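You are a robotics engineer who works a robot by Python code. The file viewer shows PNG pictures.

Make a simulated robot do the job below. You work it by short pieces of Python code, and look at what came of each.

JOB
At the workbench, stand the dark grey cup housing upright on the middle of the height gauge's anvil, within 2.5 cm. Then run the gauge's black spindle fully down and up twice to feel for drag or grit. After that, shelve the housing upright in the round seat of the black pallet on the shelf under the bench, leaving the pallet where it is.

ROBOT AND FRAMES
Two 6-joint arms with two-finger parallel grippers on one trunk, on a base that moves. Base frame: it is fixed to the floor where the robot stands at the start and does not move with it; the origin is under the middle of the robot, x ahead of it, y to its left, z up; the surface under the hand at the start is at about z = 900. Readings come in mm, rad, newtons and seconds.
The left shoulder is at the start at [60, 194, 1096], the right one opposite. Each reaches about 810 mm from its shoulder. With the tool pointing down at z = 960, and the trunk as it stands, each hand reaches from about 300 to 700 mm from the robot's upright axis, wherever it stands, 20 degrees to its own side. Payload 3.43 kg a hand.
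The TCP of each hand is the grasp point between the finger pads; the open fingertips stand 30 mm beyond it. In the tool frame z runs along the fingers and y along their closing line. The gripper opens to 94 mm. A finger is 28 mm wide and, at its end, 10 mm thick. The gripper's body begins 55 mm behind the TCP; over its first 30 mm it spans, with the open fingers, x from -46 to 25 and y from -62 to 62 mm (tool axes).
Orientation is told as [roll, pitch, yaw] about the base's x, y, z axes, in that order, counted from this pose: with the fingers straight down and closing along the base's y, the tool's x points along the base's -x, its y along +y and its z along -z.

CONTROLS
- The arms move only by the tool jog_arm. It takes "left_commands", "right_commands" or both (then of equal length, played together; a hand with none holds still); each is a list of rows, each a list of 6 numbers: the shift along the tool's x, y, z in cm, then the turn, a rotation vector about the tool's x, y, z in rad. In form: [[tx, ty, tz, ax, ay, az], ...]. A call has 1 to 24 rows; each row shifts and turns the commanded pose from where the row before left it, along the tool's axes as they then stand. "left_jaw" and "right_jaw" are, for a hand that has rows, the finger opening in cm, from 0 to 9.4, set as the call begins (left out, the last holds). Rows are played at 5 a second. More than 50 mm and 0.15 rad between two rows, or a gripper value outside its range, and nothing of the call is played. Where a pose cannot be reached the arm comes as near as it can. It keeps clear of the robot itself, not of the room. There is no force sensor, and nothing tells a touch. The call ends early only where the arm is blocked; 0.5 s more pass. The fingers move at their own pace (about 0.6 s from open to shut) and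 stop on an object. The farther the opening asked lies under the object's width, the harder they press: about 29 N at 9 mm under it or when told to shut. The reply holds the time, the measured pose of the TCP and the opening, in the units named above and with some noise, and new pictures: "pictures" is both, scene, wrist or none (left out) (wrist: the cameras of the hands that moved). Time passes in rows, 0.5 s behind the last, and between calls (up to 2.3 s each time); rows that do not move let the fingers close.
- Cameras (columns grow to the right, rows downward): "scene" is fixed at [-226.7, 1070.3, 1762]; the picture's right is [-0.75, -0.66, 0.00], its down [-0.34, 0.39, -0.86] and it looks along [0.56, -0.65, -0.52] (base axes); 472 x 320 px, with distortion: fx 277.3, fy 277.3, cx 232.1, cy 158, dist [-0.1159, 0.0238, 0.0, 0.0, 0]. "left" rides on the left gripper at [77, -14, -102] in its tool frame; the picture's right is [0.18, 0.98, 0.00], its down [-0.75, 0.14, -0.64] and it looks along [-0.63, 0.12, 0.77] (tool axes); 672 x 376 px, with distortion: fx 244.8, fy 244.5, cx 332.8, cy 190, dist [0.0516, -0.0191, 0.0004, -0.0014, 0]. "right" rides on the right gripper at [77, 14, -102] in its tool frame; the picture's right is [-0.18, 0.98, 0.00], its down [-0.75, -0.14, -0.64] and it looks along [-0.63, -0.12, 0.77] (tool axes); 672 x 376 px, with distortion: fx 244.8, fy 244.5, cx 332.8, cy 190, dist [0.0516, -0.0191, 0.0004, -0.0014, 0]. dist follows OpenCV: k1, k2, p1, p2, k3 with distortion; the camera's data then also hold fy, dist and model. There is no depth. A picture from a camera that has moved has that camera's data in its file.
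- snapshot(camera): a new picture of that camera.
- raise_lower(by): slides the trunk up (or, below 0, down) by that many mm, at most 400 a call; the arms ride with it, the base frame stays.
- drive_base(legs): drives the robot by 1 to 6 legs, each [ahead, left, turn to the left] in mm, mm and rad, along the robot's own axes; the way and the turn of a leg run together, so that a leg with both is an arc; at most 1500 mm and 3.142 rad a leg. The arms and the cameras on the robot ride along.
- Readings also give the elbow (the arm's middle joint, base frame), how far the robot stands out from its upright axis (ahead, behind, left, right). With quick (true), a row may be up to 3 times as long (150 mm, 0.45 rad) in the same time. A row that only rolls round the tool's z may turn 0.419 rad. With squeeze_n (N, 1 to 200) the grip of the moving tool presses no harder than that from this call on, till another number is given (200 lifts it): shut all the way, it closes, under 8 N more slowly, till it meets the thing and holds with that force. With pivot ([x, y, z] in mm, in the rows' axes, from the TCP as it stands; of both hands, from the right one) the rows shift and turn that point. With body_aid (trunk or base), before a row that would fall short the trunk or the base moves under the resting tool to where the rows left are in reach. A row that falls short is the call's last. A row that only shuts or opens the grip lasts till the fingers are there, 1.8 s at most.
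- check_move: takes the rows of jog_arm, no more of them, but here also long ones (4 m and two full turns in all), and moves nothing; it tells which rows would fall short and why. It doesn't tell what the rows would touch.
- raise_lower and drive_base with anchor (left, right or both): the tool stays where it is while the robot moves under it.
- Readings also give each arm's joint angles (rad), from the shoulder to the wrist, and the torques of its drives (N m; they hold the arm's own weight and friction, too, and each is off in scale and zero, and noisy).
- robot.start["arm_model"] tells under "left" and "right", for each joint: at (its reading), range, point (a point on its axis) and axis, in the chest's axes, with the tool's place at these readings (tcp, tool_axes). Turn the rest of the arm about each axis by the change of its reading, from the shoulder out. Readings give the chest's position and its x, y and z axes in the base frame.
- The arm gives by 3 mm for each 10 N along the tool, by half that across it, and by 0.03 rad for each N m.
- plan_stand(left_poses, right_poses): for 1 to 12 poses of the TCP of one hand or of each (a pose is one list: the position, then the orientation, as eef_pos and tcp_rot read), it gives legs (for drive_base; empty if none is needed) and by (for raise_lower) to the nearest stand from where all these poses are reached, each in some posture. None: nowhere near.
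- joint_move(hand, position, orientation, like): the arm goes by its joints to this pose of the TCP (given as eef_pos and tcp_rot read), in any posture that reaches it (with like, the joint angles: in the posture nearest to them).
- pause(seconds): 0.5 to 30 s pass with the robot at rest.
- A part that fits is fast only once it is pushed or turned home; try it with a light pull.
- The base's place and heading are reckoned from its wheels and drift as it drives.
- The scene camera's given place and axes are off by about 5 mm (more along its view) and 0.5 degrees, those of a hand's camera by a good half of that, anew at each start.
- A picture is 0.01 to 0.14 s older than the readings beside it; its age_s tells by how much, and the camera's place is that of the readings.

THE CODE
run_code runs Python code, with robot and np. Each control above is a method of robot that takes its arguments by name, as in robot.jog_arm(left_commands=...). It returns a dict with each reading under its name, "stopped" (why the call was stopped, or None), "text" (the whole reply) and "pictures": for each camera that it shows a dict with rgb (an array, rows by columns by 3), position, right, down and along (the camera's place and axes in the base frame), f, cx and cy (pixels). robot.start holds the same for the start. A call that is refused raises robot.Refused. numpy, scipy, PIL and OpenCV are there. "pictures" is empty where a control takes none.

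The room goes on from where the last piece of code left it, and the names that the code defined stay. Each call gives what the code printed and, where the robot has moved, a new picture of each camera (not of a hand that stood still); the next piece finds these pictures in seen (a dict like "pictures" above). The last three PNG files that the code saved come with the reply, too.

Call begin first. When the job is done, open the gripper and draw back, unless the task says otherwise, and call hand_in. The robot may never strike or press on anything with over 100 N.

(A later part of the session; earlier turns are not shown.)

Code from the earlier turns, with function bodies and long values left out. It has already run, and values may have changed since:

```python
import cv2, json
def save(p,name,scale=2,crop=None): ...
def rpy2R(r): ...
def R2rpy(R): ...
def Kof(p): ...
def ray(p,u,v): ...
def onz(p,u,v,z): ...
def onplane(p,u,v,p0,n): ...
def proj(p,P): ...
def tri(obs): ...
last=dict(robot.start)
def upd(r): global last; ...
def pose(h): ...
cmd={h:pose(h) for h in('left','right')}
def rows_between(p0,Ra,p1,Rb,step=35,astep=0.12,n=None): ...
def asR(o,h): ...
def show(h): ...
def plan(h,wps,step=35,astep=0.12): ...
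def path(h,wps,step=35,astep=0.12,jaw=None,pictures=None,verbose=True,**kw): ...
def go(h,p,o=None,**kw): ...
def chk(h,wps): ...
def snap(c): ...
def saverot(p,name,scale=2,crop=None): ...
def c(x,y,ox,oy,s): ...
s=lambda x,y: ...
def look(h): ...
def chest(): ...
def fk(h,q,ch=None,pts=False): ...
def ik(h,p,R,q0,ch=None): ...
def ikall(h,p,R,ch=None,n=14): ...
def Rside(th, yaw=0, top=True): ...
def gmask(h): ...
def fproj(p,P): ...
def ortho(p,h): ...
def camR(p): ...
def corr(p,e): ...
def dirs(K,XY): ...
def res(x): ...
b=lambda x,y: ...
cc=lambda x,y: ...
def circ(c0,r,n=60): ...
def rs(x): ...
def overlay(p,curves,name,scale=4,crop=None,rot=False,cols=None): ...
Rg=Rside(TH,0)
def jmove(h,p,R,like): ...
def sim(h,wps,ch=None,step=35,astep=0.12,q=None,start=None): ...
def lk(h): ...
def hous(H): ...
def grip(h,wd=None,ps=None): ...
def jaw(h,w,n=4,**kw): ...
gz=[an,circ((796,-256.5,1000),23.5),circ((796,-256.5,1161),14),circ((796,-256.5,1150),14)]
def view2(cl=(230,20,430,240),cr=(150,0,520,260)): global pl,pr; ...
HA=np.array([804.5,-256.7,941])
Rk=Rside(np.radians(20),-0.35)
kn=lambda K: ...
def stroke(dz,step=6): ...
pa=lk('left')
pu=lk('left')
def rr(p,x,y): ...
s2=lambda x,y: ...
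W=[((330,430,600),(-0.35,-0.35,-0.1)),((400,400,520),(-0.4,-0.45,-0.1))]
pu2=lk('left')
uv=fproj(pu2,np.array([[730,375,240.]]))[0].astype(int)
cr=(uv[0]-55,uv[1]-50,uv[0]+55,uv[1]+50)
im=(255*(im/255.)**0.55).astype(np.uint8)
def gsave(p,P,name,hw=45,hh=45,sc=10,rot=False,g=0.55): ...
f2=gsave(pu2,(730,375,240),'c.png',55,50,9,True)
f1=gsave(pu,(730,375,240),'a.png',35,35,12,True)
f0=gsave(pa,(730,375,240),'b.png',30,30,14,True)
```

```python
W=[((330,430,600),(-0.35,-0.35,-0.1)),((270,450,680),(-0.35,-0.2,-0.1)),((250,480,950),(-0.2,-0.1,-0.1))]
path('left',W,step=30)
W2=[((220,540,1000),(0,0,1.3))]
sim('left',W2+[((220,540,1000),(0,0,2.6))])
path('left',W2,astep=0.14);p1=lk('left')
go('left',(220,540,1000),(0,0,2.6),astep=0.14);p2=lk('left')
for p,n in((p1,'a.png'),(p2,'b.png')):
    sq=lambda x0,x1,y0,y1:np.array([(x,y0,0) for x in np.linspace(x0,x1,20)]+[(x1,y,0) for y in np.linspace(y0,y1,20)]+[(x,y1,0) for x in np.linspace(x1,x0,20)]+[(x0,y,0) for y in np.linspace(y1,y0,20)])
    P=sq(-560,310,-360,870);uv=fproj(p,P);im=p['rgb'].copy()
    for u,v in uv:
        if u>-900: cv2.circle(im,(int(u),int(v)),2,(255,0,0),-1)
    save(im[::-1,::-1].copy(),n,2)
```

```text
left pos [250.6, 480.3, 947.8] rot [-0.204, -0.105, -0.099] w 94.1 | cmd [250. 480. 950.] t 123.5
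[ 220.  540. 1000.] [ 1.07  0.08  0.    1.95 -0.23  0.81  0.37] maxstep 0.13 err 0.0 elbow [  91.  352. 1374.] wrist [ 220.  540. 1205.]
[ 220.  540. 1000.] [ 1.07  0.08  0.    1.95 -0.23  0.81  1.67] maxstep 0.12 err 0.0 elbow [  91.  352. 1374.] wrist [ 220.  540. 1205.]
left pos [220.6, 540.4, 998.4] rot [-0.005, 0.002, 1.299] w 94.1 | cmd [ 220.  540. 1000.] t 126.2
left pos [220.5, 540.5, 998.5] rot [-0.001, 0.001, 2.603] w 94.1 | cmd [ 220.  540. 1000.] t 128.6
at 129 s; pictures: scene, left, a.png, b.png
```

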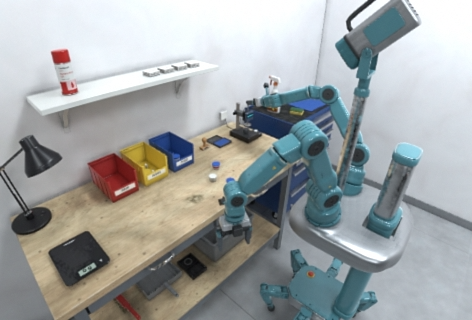

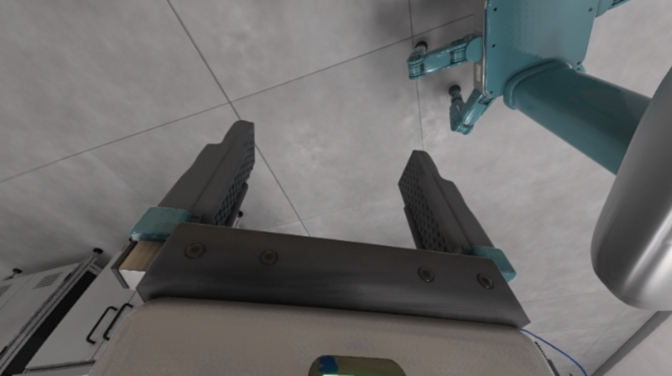

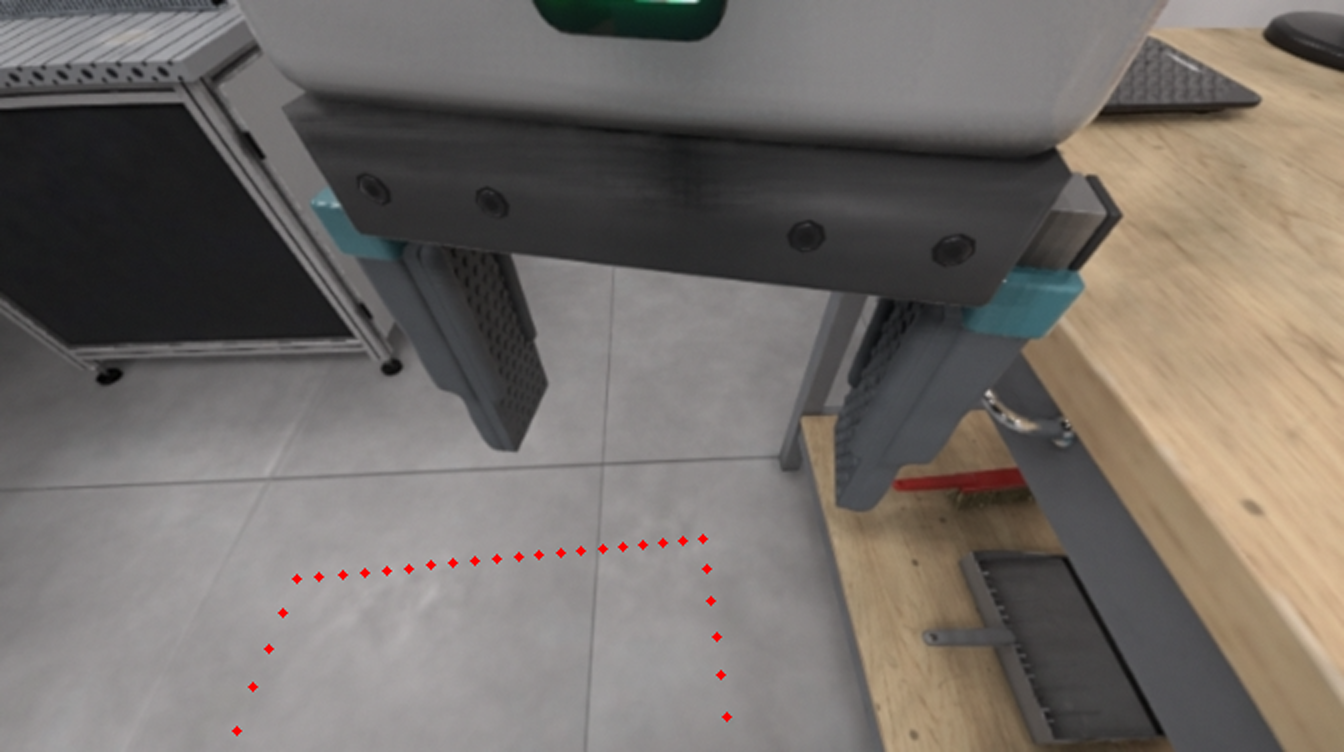

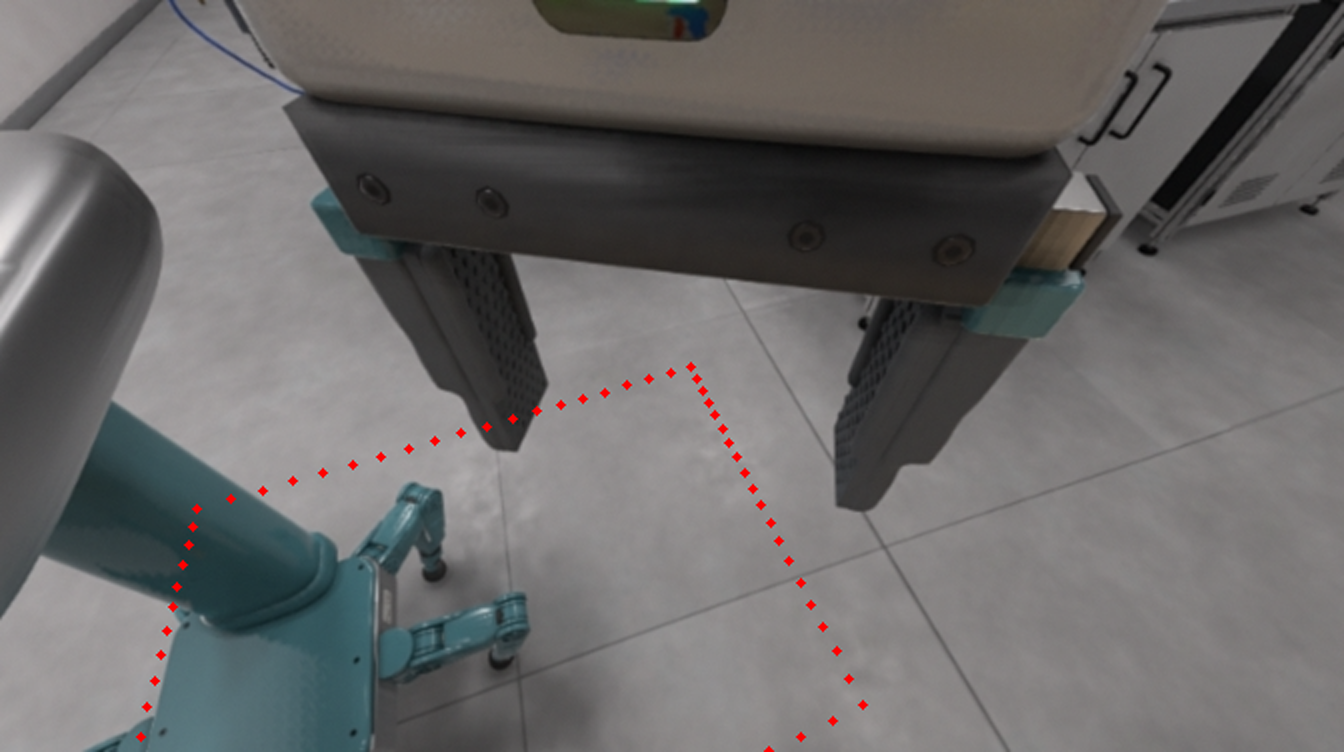

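```python
WL=[((260,500,1060),(0,0,0.5)),((400,380,1070),(0,-0.1,-0.3)),((540,230,1070),(0,-0.5,-1.2)),((580,180,1070),(0,-0.9,-1.2)),((680,10,1040),(0,-1.05,-1.2))]
WR=[((690,-230,1100),Rk),((670,-250,1020),Rg),((700,-256.3,995),Rg),((745,-256.3,978),Rg)]
sim('left',WL);sim('right',WR,step=25,astep=.08)
path('left',WL,astep=.13)
path('right',WR,step=22,astep=.07)
upd(robot.pause(seconds=0.5))
pl=lk('left');pr=lk('right')
overlay(pl,hous(HA)+gz,'a.png',4,(200,20,430,240),rot=True)
overlay(pr,hous(HA)+gz[:2],'b.png',3,(150,0,520,260))
```

```text
[ 260.  500. 1060.] [ 0.86 -0.03  0.    1.92 -0.27  0.99 -0.24] maxstep 0.11 err 0.0 elbow [  78.  322. 1390.] wrist [ 260.  500. 1265.]
[ 400.  380. 1070.] [ 0.36  0.11  0.    1.87 -0.32  0.97 -0.52] maxstep 0.08 err 0.0 elbow [ 126.  324. 1383.] wrist [ 380.  386. 1274.]
[ 540.  230. 1070.] [ 0.15  0.47  0.    1.51  0.17  1.01 -1.46] maxstep 0.11 err 0.0 elbow [ 236.  310. 1339.] wrist [ 504.  322. 1250.]
[ 580.  180. 1070.] [ 0.2   0.59  0.    1.48  0.68  0.97 -1.82] maxstep 0.13 err 0.0 elbow [ 263.  316. 1313.] wrist [ 522.  330. 1197.]
[ 680.   10. 1040.] [-0.06  1.02  0.    1.03  0.85  0.86 -1.72] maxstep 0.12 err 0.0 elbow [ 351.  225. 1231.] wrist [ 616.  176. 1142.]
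[ 690. -230. 1100.] [-0.12  0.67  0.    1.67  0.89 -0.74  2.2 ] maxstep 0.14 err 0.0 elbow [ 284. -248. 1321.] wrist [ 509. -164. 1170.]
[ 670. -250. 1020.] [ 0.1   0.66  0.    1.79  0.17 -0.42  2.63] maxstep 0.19 err 0.0 elbow [ 283. -296. 1305.] wrist [ 489. -250. 1116.]
[ 700.  -256.3  995. ] [ 0.13  0.78  0.    1.64  0.12 -0.39  2.66] maxstep 0.08 err 0.0 elbow [ 308. -295. 1276.] wrist [ 519. -256. 1091.]
[ 745.  -256.3  978. ] [ 0.13  0.93  0.    1.38  0.16 -0.29  2.61] maxstep 0.13 err 0.0 elbow [ 335. -285. 1238.] wrist [ 564. -256. 1074.]
left pos [680.2, 11.3, 1038.1] rot [0.009, -1.05, -1.206] w 94.1 | cmd [ 680.   10. 1040.] t 138.0
right pos [745.2, -255.8, 976.9] rot [0.0, 1.076, 3.141] w 66.4 | cmd [ 745.  -256.3  978. ] t 141.6
at 142 s; pictures: scene, right, left, a.png, b.png
```

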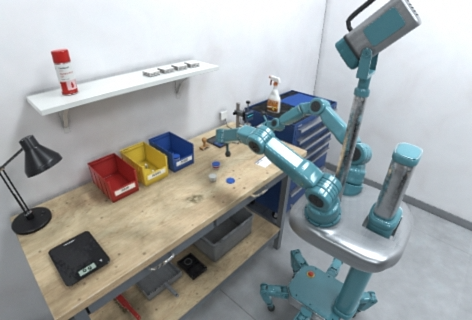

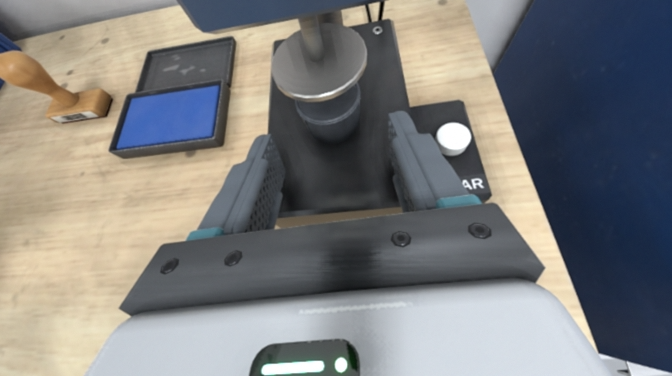

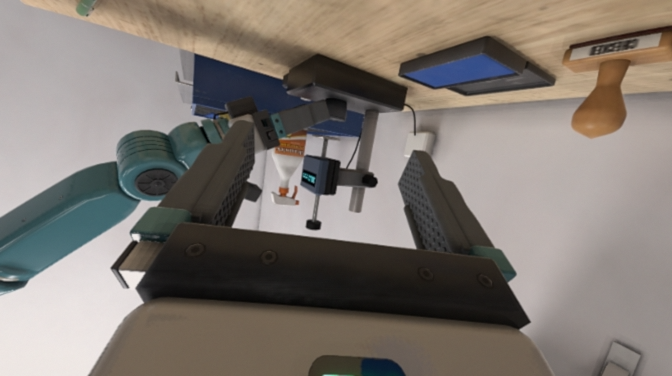

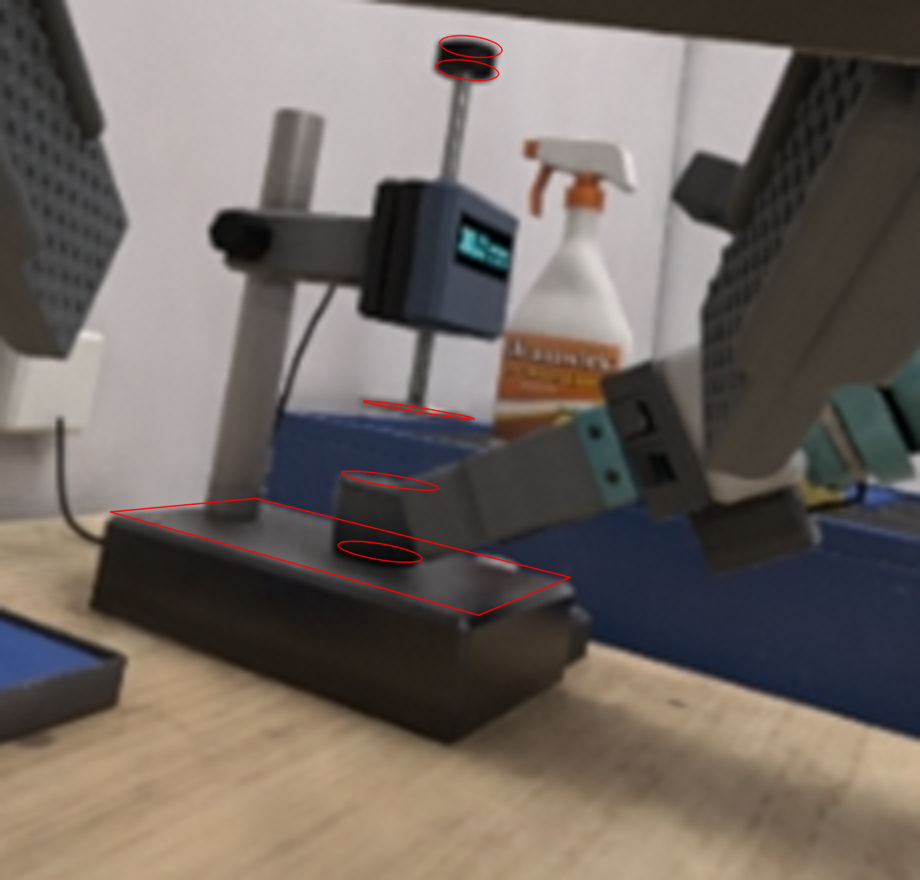

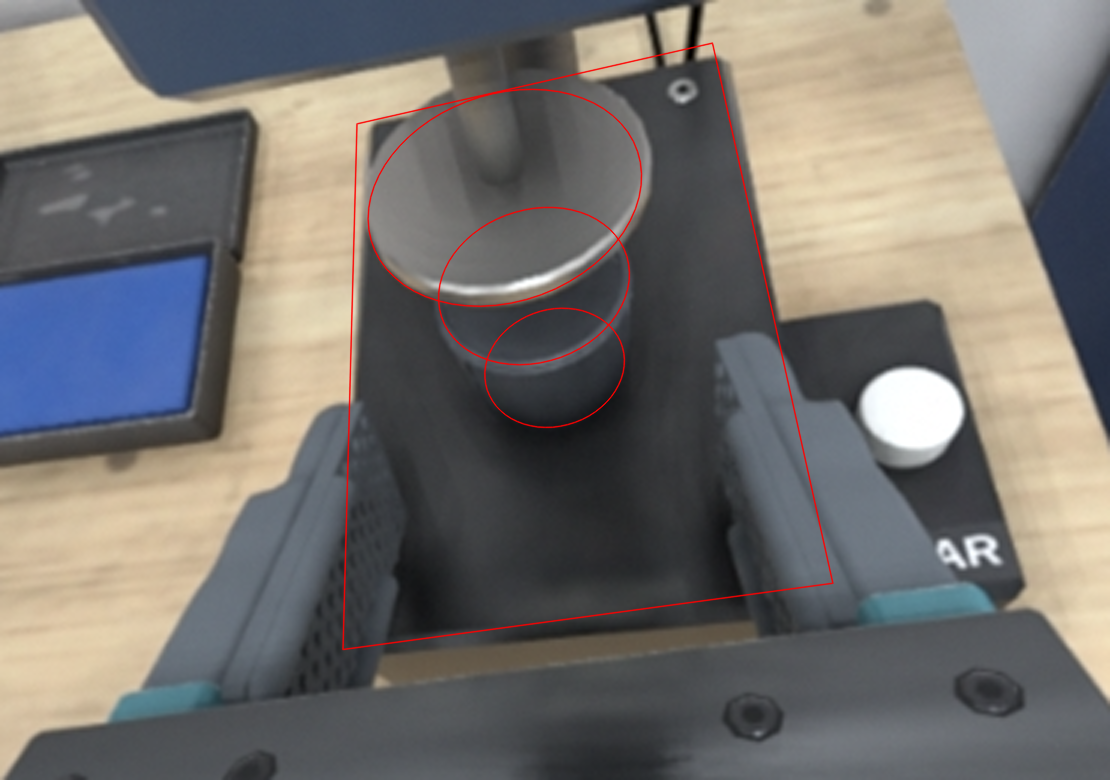

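```python
path('right',[((775,-256.7,975),Rg),((788.5,-256.7,972.5),Rg)],step=8)
jaw('right',0,n=5,squeeze_n=15)
zg=last['right_eef_pos'][2]
path('right',[((788,-256.7,975.5),Rg),((775,-256.7,977),Rg),((750,-256.7,981),Rg),((700,-256.7,992),Rg)],step=8)
Hrel=Rg.T@np.array([16.5,0,-32])
view2()
```

```text
right pos [789.3, -255.8, 972.8] rot [-0.005, 1.08, 3.138] w 66.4 | cmd [ 788.5 -256.7  972.5] t 143.7
right pos [789.2, -255.5, 973.0] rot [-0.002, 1.08, 3.138] w 40.9 | cmd [ 788.5 -256.7  972.5] t 146.1
right pos [701.0, -257.4, 991.5] rot [-0.002, 1.08, 3.138] w 40.9 | cmd [ 700.  -256.7  992. ] t 149.3
right pos [701.3, -257.6, 991.4] rot [-0.002, 1.08, 3.138] w 40.9 | cmd [ 700.  -256.7  992. ] t 149.8
at 150 s; pictures: scene, right, a.png, b.png
```

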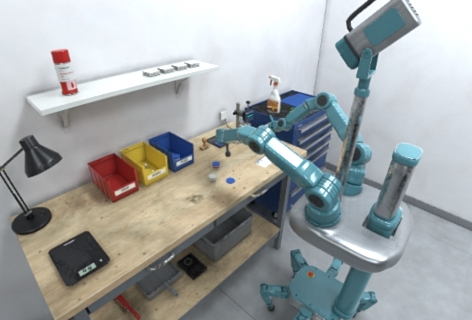

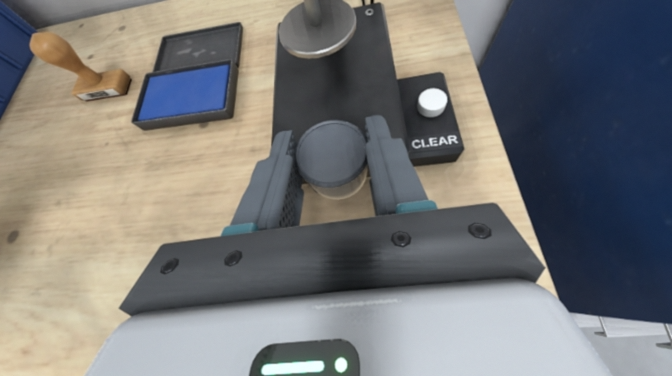

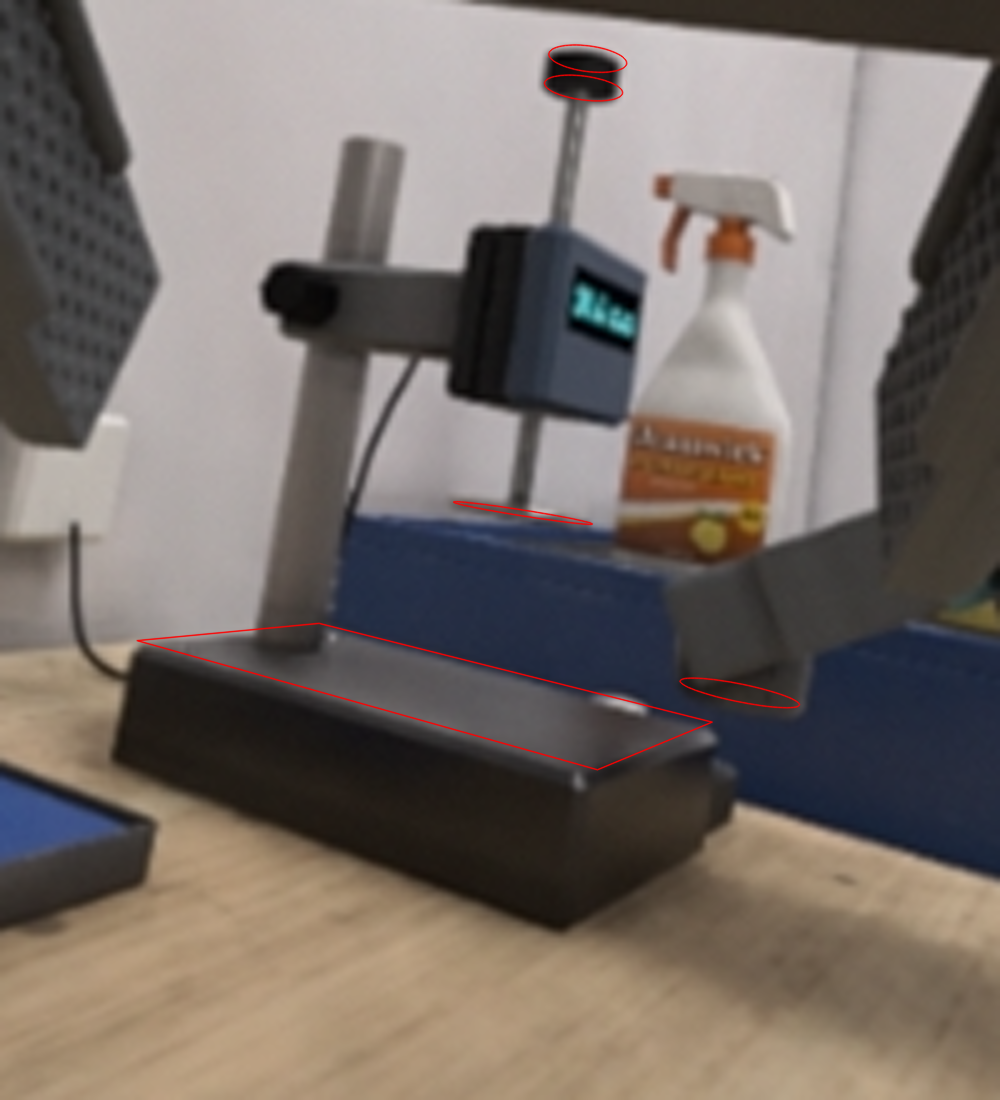

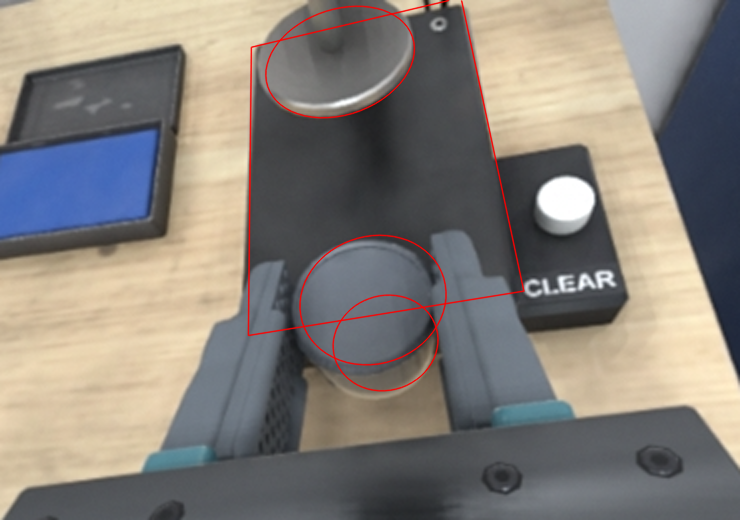

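```python
path('left',[((580,180,1070),(0,-0.9,-1.2)),((560,220,1010),(0,-0.7,-1.45))])
path('right',[((660,-240,1005),Rg),((600,-120,1005),Rg),((543,28,975),Rg),((543,28,940),Rg)],step=22)
print(last['right_joint torques'])
for z in (935,933,931.5):
    go('right',(543,28,z),Rg,step=3,verbose=False);upd(robot.pause(seconds=0.5));print(z,last['right_eef_pos'],last['right_joint torques'])
SEAT=np.array([751,375.3,254.])
for th in (40,45,50):
  for yaw in (-0.2,-0.4):
    for bx,by in ((0,500),(30,500)):
      R=Rside(np.radians(th),yaw);ch=(np.array([bx,by,576.]),np.eye(3));T=SEAT+[-11,0,47]
      q,e=ik('right',T,R,[0,1.1,0,1.1,1.3,-.5,1.6],ch);print(th,yaw,bx,by,np.round(q,2),round(e,1),np.round(fk('right',q,ch,True)[2][3]))
```

```text
left pos [559.7, 220.6, 1009.7] rot [-0.001, -0.706, -1.451] w 94.1 | cmd [ 560.  220. 1010.] t 152.2
right pos [543.8, 28.3, 940.4] rot [-0.002, 1.08, 3.138] w 40.9 | cmd [543.  28. 940.] t 156.7
[-4.83, -11.01, -0.36, -2.87, -0.35, -1.39, 0.03]
935 [544.2, 28.1, 933.8] [-4.87, -10.53, -0.39, -3.35, -0.39, -1.49, -0.04]
933 [544.5, 27.8, 933.0] [-4.71, -10.77, -0.38, -2.33, -0.43, -1.49, -0.05]
931.5 [544.4, 27.9, 932.8] [-4.03, -8.59, -0.39, -2.03, -0.08, -0.41, -0.04]
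40 -0.2 0 500 [-0.09  1.39  0.    1.05  1.15 -0.49  1.95] 0.0 [379. 324. 607.]
40 -0.2 30 500 [-0.09  1.31  0.    1.26  0.96 -0.56  2.17] 0.0 [406. 316. 632.]
40 -0.4 0 500 [-0.14  1.46  0.    0.92  1.39 -0.65  1.87] 0.0 [378. 347. 591.]
40 -0.4 30 500 [-0.15  1.37  0.    1.16  1.22 -0.69  2.09] 0.0 [406. 339. 620.]
45 -0.2 0 500 [-0.09  1.39  0.    0.99  1.46 -0.45  1.64] 0.0 [379. 324. 607.]
45 -0.2 30 500 [-0.09  1.3   0.    1.21  1.2  -0.49  1.93] 0.0 [405. 316. 634.]
45 -0.4 0 500 [-0.13  1.46  0.    0.85  1.62 -0.62  1.64] 0.0 [378. 346. 590.]
45 -0.4 30 500 [-0.14  1.36  0.    1.11  1.41 -0.64  1.9 ] 0.0 [406. 337. 622.]
50 -0.2 0 500 [-0.09  1.4   0.    0.9   1.81 -0.47  1.29] 0.0 [379. 326. 603.]
50 -0.2 30 500 [-0.1   1.3   0.    1.15  1.52 -0.46  1.63] 0.0 [405. 316. 634.]
50 -0.4 0 500 [-0.13  1.48  0.    0.76  1.87 -0.64  1.39] 0.0 [378. 347. 585.]
50 -0.4 30 500 [-0.14  1.36  0.    1.05  1.64 -0.61  1.68] 0.0 [406. 335. 622.]
at 160 s; pictures: scene, right, left
```

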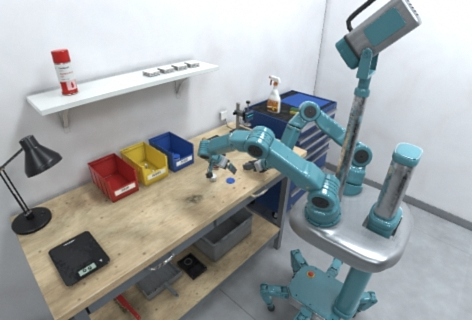

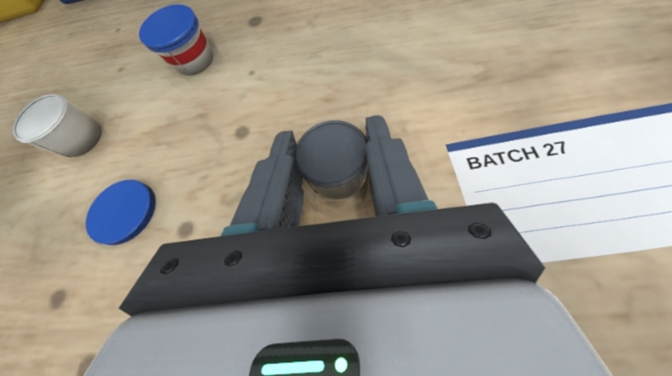

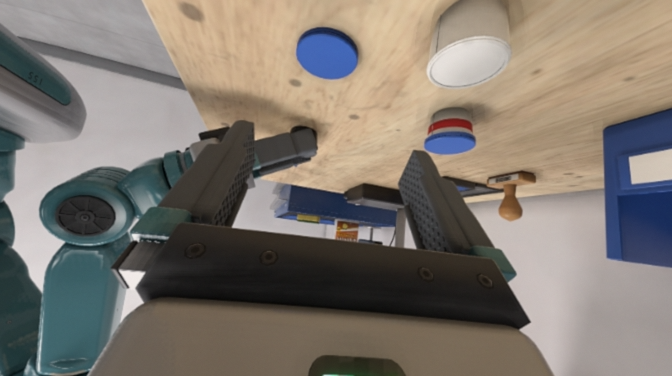

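```python
go('right',(543,28,932.5),Rg)
jaw('right',6.6,n=4)
TH2=np.radians(42);R2=Rside(TH2,0)
path('right',[((535,28,960),Rg),((535,28,965),R2)],step=12,astep=.08)
upd(robot.pause(seconds=0.5))
pl=lk('left');pr=lk('right')
def hous(H): return [circ(H,17.7),circ(H+[0,0,29],20.6)]
H=np.array([559.5,28,900.])
overlay(pl,hous(H),'a.png',7,(240,80,360,190),rot=True)
overlay(pr,hous(H),'b.png',5,(240,60,430,230))
```

```text
right pos [544.4, 27.9, 932.8] rot [-0.001, 1.084, 3.138] w 40.9 | cmd [543.   28.  932.5] t 160.5
right pos [543.8, 27.7, 932.7] rot [-0.001, 1.08, 3.137] w 66.0 | cmd [543.   28.  932.5] t 161.7
right pos [535.2, 28.7, 964.9] rot [-0.002, 0.835, 3.136] w 66.0 | cmd [535.  28. 965.] t 163.6
at 164 s; pictures: scene, right, a.png, b.png
```

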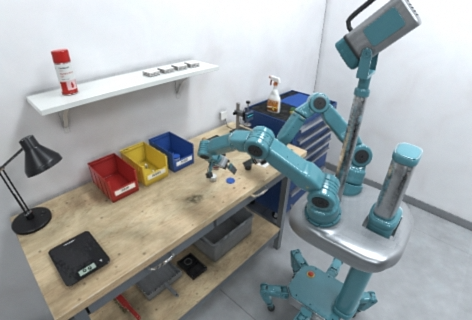

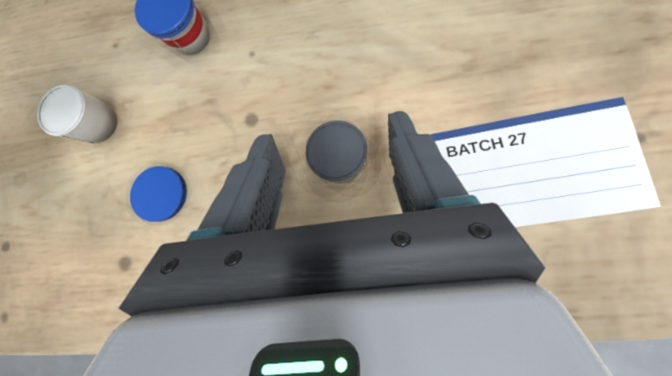

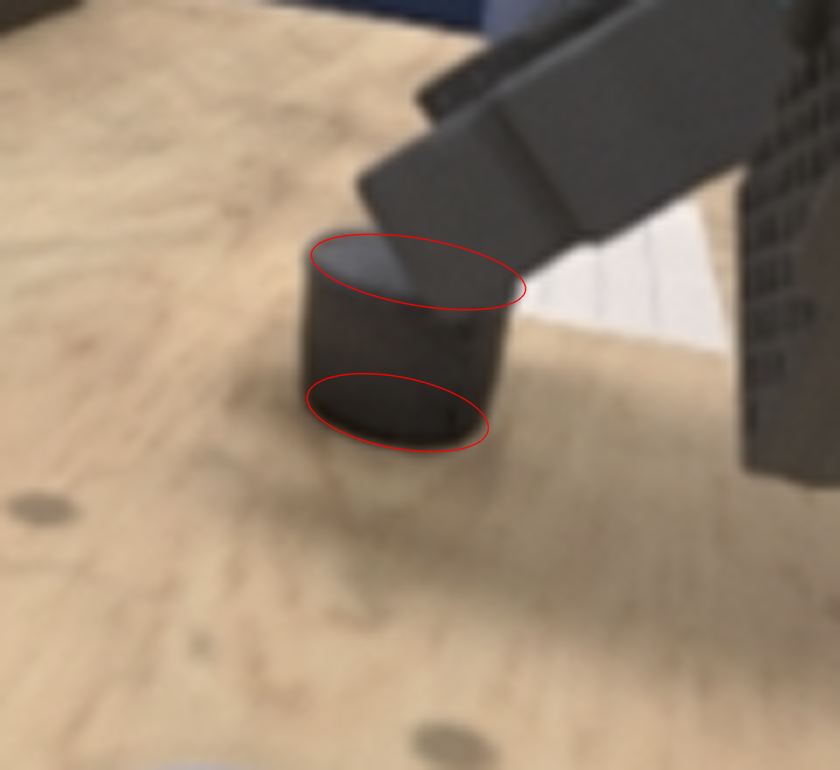

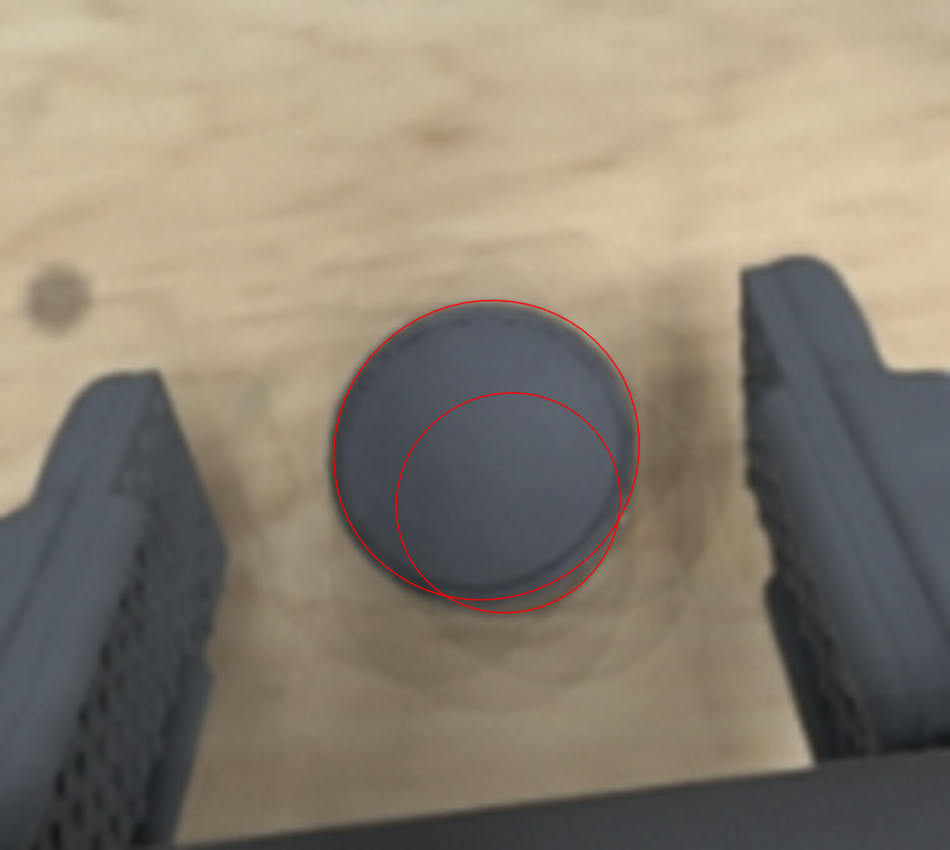

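```python
go('right',(547.5,28,945),R2,step=8)
jaw('right',0,n=5,squeeze_n=20)
pg=pose('right');prg=lk('right');plg=lk('left')
Hrel=pg[1].T@(H-pg[0]);print(Hrel,H-pg[0])
go('right',(547.5,28,975),R2,step=10)
upd(robot.pause(seconds=0.5))
pl=lk('left');pr=lk('right')
Hn=pose('right')[0]+pose('right')[1]@Hrel
overlay(plg,hous(H),'c.png',6,(240,80,360,190),rot=True)
overlay(pl,hous(Hn),'a.png',7,(240,100,360,210),rot=True)
overlay(pr,hous(Hn),'b.png',5,(240,60,430,230))
```

```text
right pos [548.9, 28.2, 944.2] rot [-0.003, 0.838, 3.137] w 66.0 | cmd [547.5  28.  945. ] t 165.1
right pos [549.0, 28.2, 944.1] rot [-0.004, 0.838, 3.137] w 40.9 | cmd [547.5  28.  945. ] t 167.3
[-25.755   0.301  37.305] [ 10.5  -0.2 -44.1]
right pos [546.6, 27.0, 973.6] rot [-0.004, 0.838, 3.137] w 40.9 | cmd [547.5  28.  975. ] t 168.3
at 169 s; pictures: scene, right, c.png, a.png, b.png
```

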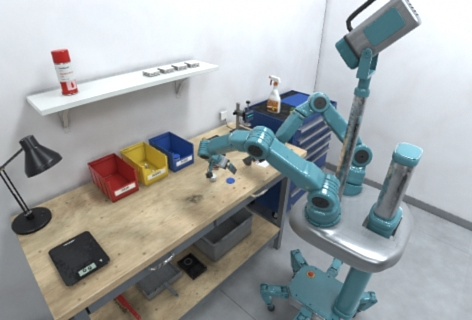

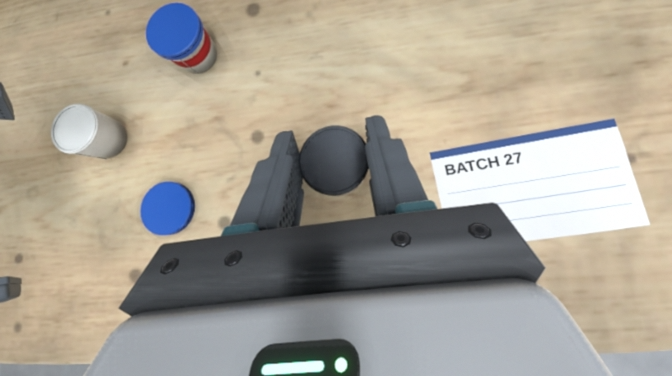

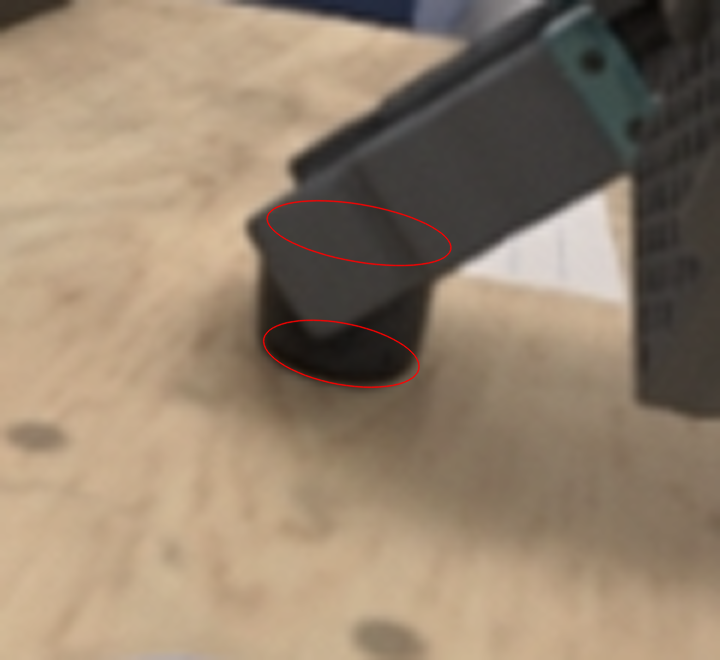

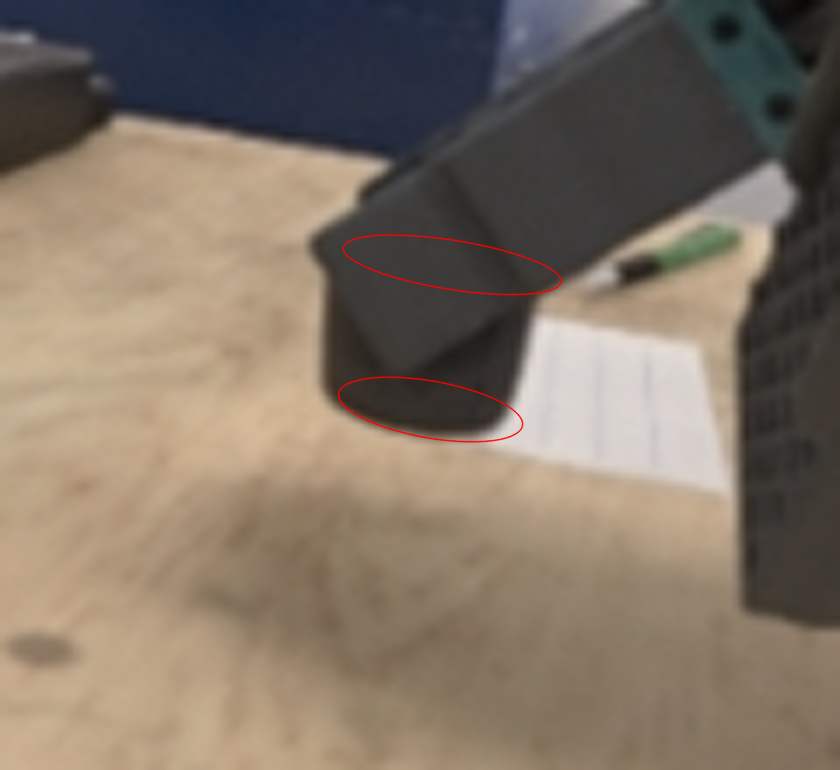

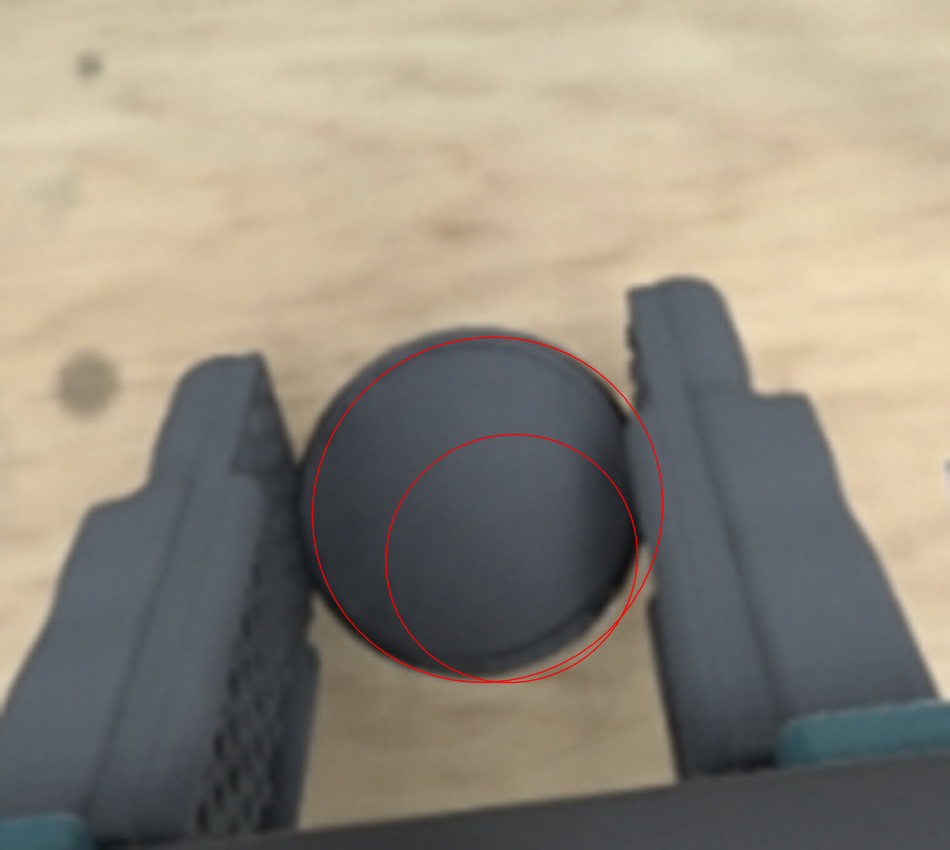

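```python
top=onz(prg,334.6,160.0,929.5);Hcam=camR(prg).T@(top-[0,0,29.5]-prg['position']);Tcam=camR(prg).T@(top-prg['position']);print(top,Hcam)
R3=Rside(TH2,-0.25)
WR=[((560,0,1030),R2),((560,-120,1030),R3)]
WL=[((540,260,1060),(0,-0.55,-1.2)),((480,260,1060),(0,-0.55,-1.1))]
sim('right',WR);sim('left',WL)
path('left',WL);path('right',WR,step=25)
def resync():
    for h in('left','right'): cmd[h]=pose(h)
def drive(legs):
    r=upd(robot.drive_base(legs=legs));resync();print(last['robot x, y, heading'],last['stands out'],last['right_eef_pos'],last['right_gripper_width'],last['clock']);return r
r=drive([[-280,0,0],[0,500,0]])
print(r['text'])
```

```text
[559.524  28.292 929.5  ] [  5.128 -13.767 171.475]
[ 560.    0. 1030.] [-0.54  0.69  0.    1.91  1.36 -0.63  1.98] maxstep 0.13 err 0.0 elbow [ 258. -160. 1346.] wrist [ 408.    0. 1167.]
[ 560. -120. 1030.] [-0.35  0.56  0.    2.04  1.31 -0.7   2.07] maxstep 0.05 err 0.0 elbow [ 247. -215. 1355.] wrist [ 412.  -82. 1167.]
[ 540.  260. 1060.] [ 0.24  0.49  0.    1.48  0.24  1.03 -1.58] maxstep 0.11 err 0.0 elbow [ 236.  326. 1330.] wrist [ 501.  360. 1235.]
[ 480.  260. 1060.] [ 0.27  0.29  0.    1.81  0.27  0.87 -1.57] maxstep 0.17 err 0.0 elbow [ 180.  328. 1362.] wrist [ 431.  355. 1235.]
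left pos [480.8, 259.4, 1059.0] rot [0.007, -0.553, -1.104] w 94.1 | cmd [ 480.  260. 1060.] t 170.2
right pos [560.7, -122.0, 1029.4] rot [0.001, 0.835, 2.897] w 40.9 | cmd [ 560. -120. 1030.] t 172.3
[-280.3, 506.0, 0.003] [597.0, 308.0, 417.0, 355.0] [279.0, 389.5, 1030.1] 40.9 183.2
clock: 183.2
left_eef_pos: [195.8, 771.1, 1059.7]
left_tcp_rot: [0.004, -0.554, -1.097]
left_gripper_width: 94.1
left_joint angles: [0.274, 0.291, 0.0, 1.806, 0.272, 0.866, -1.581]
left_joint torques: [-3.26, -11.05, -0.02, -3.73, 0.61, -0.04, -0.13]
left_elbow: [-104.7, 835.4, 1363.7]
right_eef_pos: [279.0, 389.5, 1030.1]
right_tcp_rot: [0.001, 0.838, 2.898]
right_gripper_width: 40.9
right_joint angles: [-0.351, 0.565, 0.0, 2.03, 1.314, -0.705, 2.072]
right_joint torques: [-4.74, -8.95, -0.65, -3.71, -0.51, -0.74, 0.02]
right_elbow: [-32.2, 295.3, 1354.9]
trunk travel left (down, up): [-525.0, 65.0]
robot x, y, heading: [-280.3, 506.0, 0.003]
stands out: [597.0, 308.0, 417.0, 355.0]
chest position: [-282.9, 506.5, 1096.7]
chest axes: [[1.0, 0.0095, 0.001], [-0.0095, 1.0, -0.0003], [-0.001, 0.0003, 1.0]]
at 183 s; pictures: scene, right, left
```

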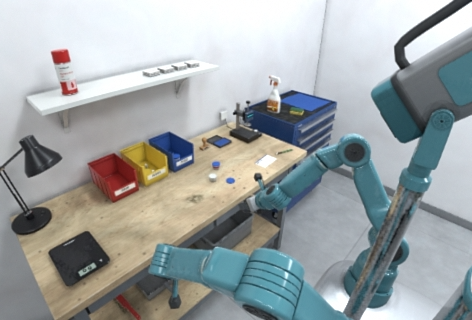

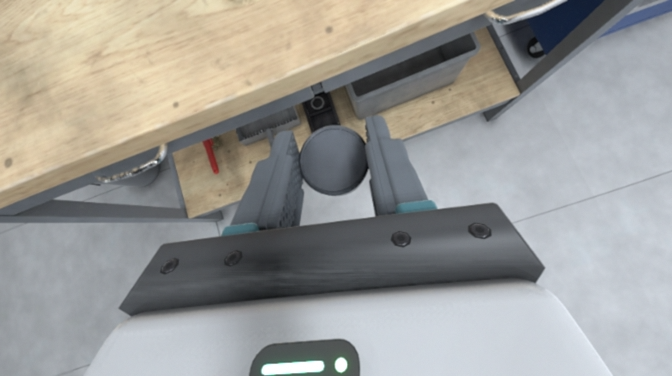

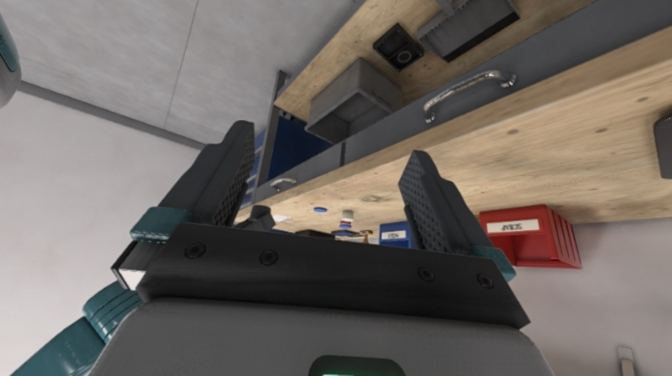

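```python
r=upd(robot.raise_lower(by=-300));print(last['right_eef_pos'],last['trunk travel left (down, up)'])
r=upd(robot.raise_lower(by=-215));resync();print(r['text'])
pl=lk('left');pr=lk('right')
pal=[circ((751,375.3,262),27),[(643.5,435.2,268),(635.7,331.9,268),(776.5,321.8,268),(784.3,425,268)]]
overlay(pr,pal,'a.png',2);overlay(pl,pal,'b.png',2,rot=True)
```

```text
[279.1, 389.0, 731.1] [-225.0, 365.0]
clock: 190.6
left_eef_pos: [197.0, 769.4, 545.1]
left_tcp_rot: [0.004, -0.552, -1.097]
left_gripper_width: 94.1
left_joint angles: [0.274, 0.291, 0.0, 1.806, 0.274, 0.864, -1.581]
left_joint torques: [-2.91, -10.49, 0.08, -3.6, 0.59, -0.06, -0.14]
left_elbow: [-103.7, 833.0, 849.6]
right_eef_pos: [279.3, 388.5, 514.4]
right_tcp_rot: [-0.001, 0.835, 2.897]
right_gripper_width: 40.9
right_joint angles: [-0.349, 0.567, 0.0, 2.032, 1.309, -0.705, 2.079]
right_joint torques: [-4.58, -8.23, -0.23, -4.17, -0.53, -0.81, -0.03]
right_elbow: [-31.8, 293.3, 840.6]
trunk travel left (down, up): [-10.0, 580.0]
robot x, y, heading: [-280.3, 505.7, 0.003]
stands out: [598.0, 308.0, 416.0, 355.0]
chest position: [-281.0, 505.1, 581.9]
chest axes: [[1.0, 0.0095, -0.0001], [-0.0095, 1.0, 0.0], [0.0001, 0.0, 1.0]]
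at 191 s; pictures: scene, right, left, a.png, b.png
```

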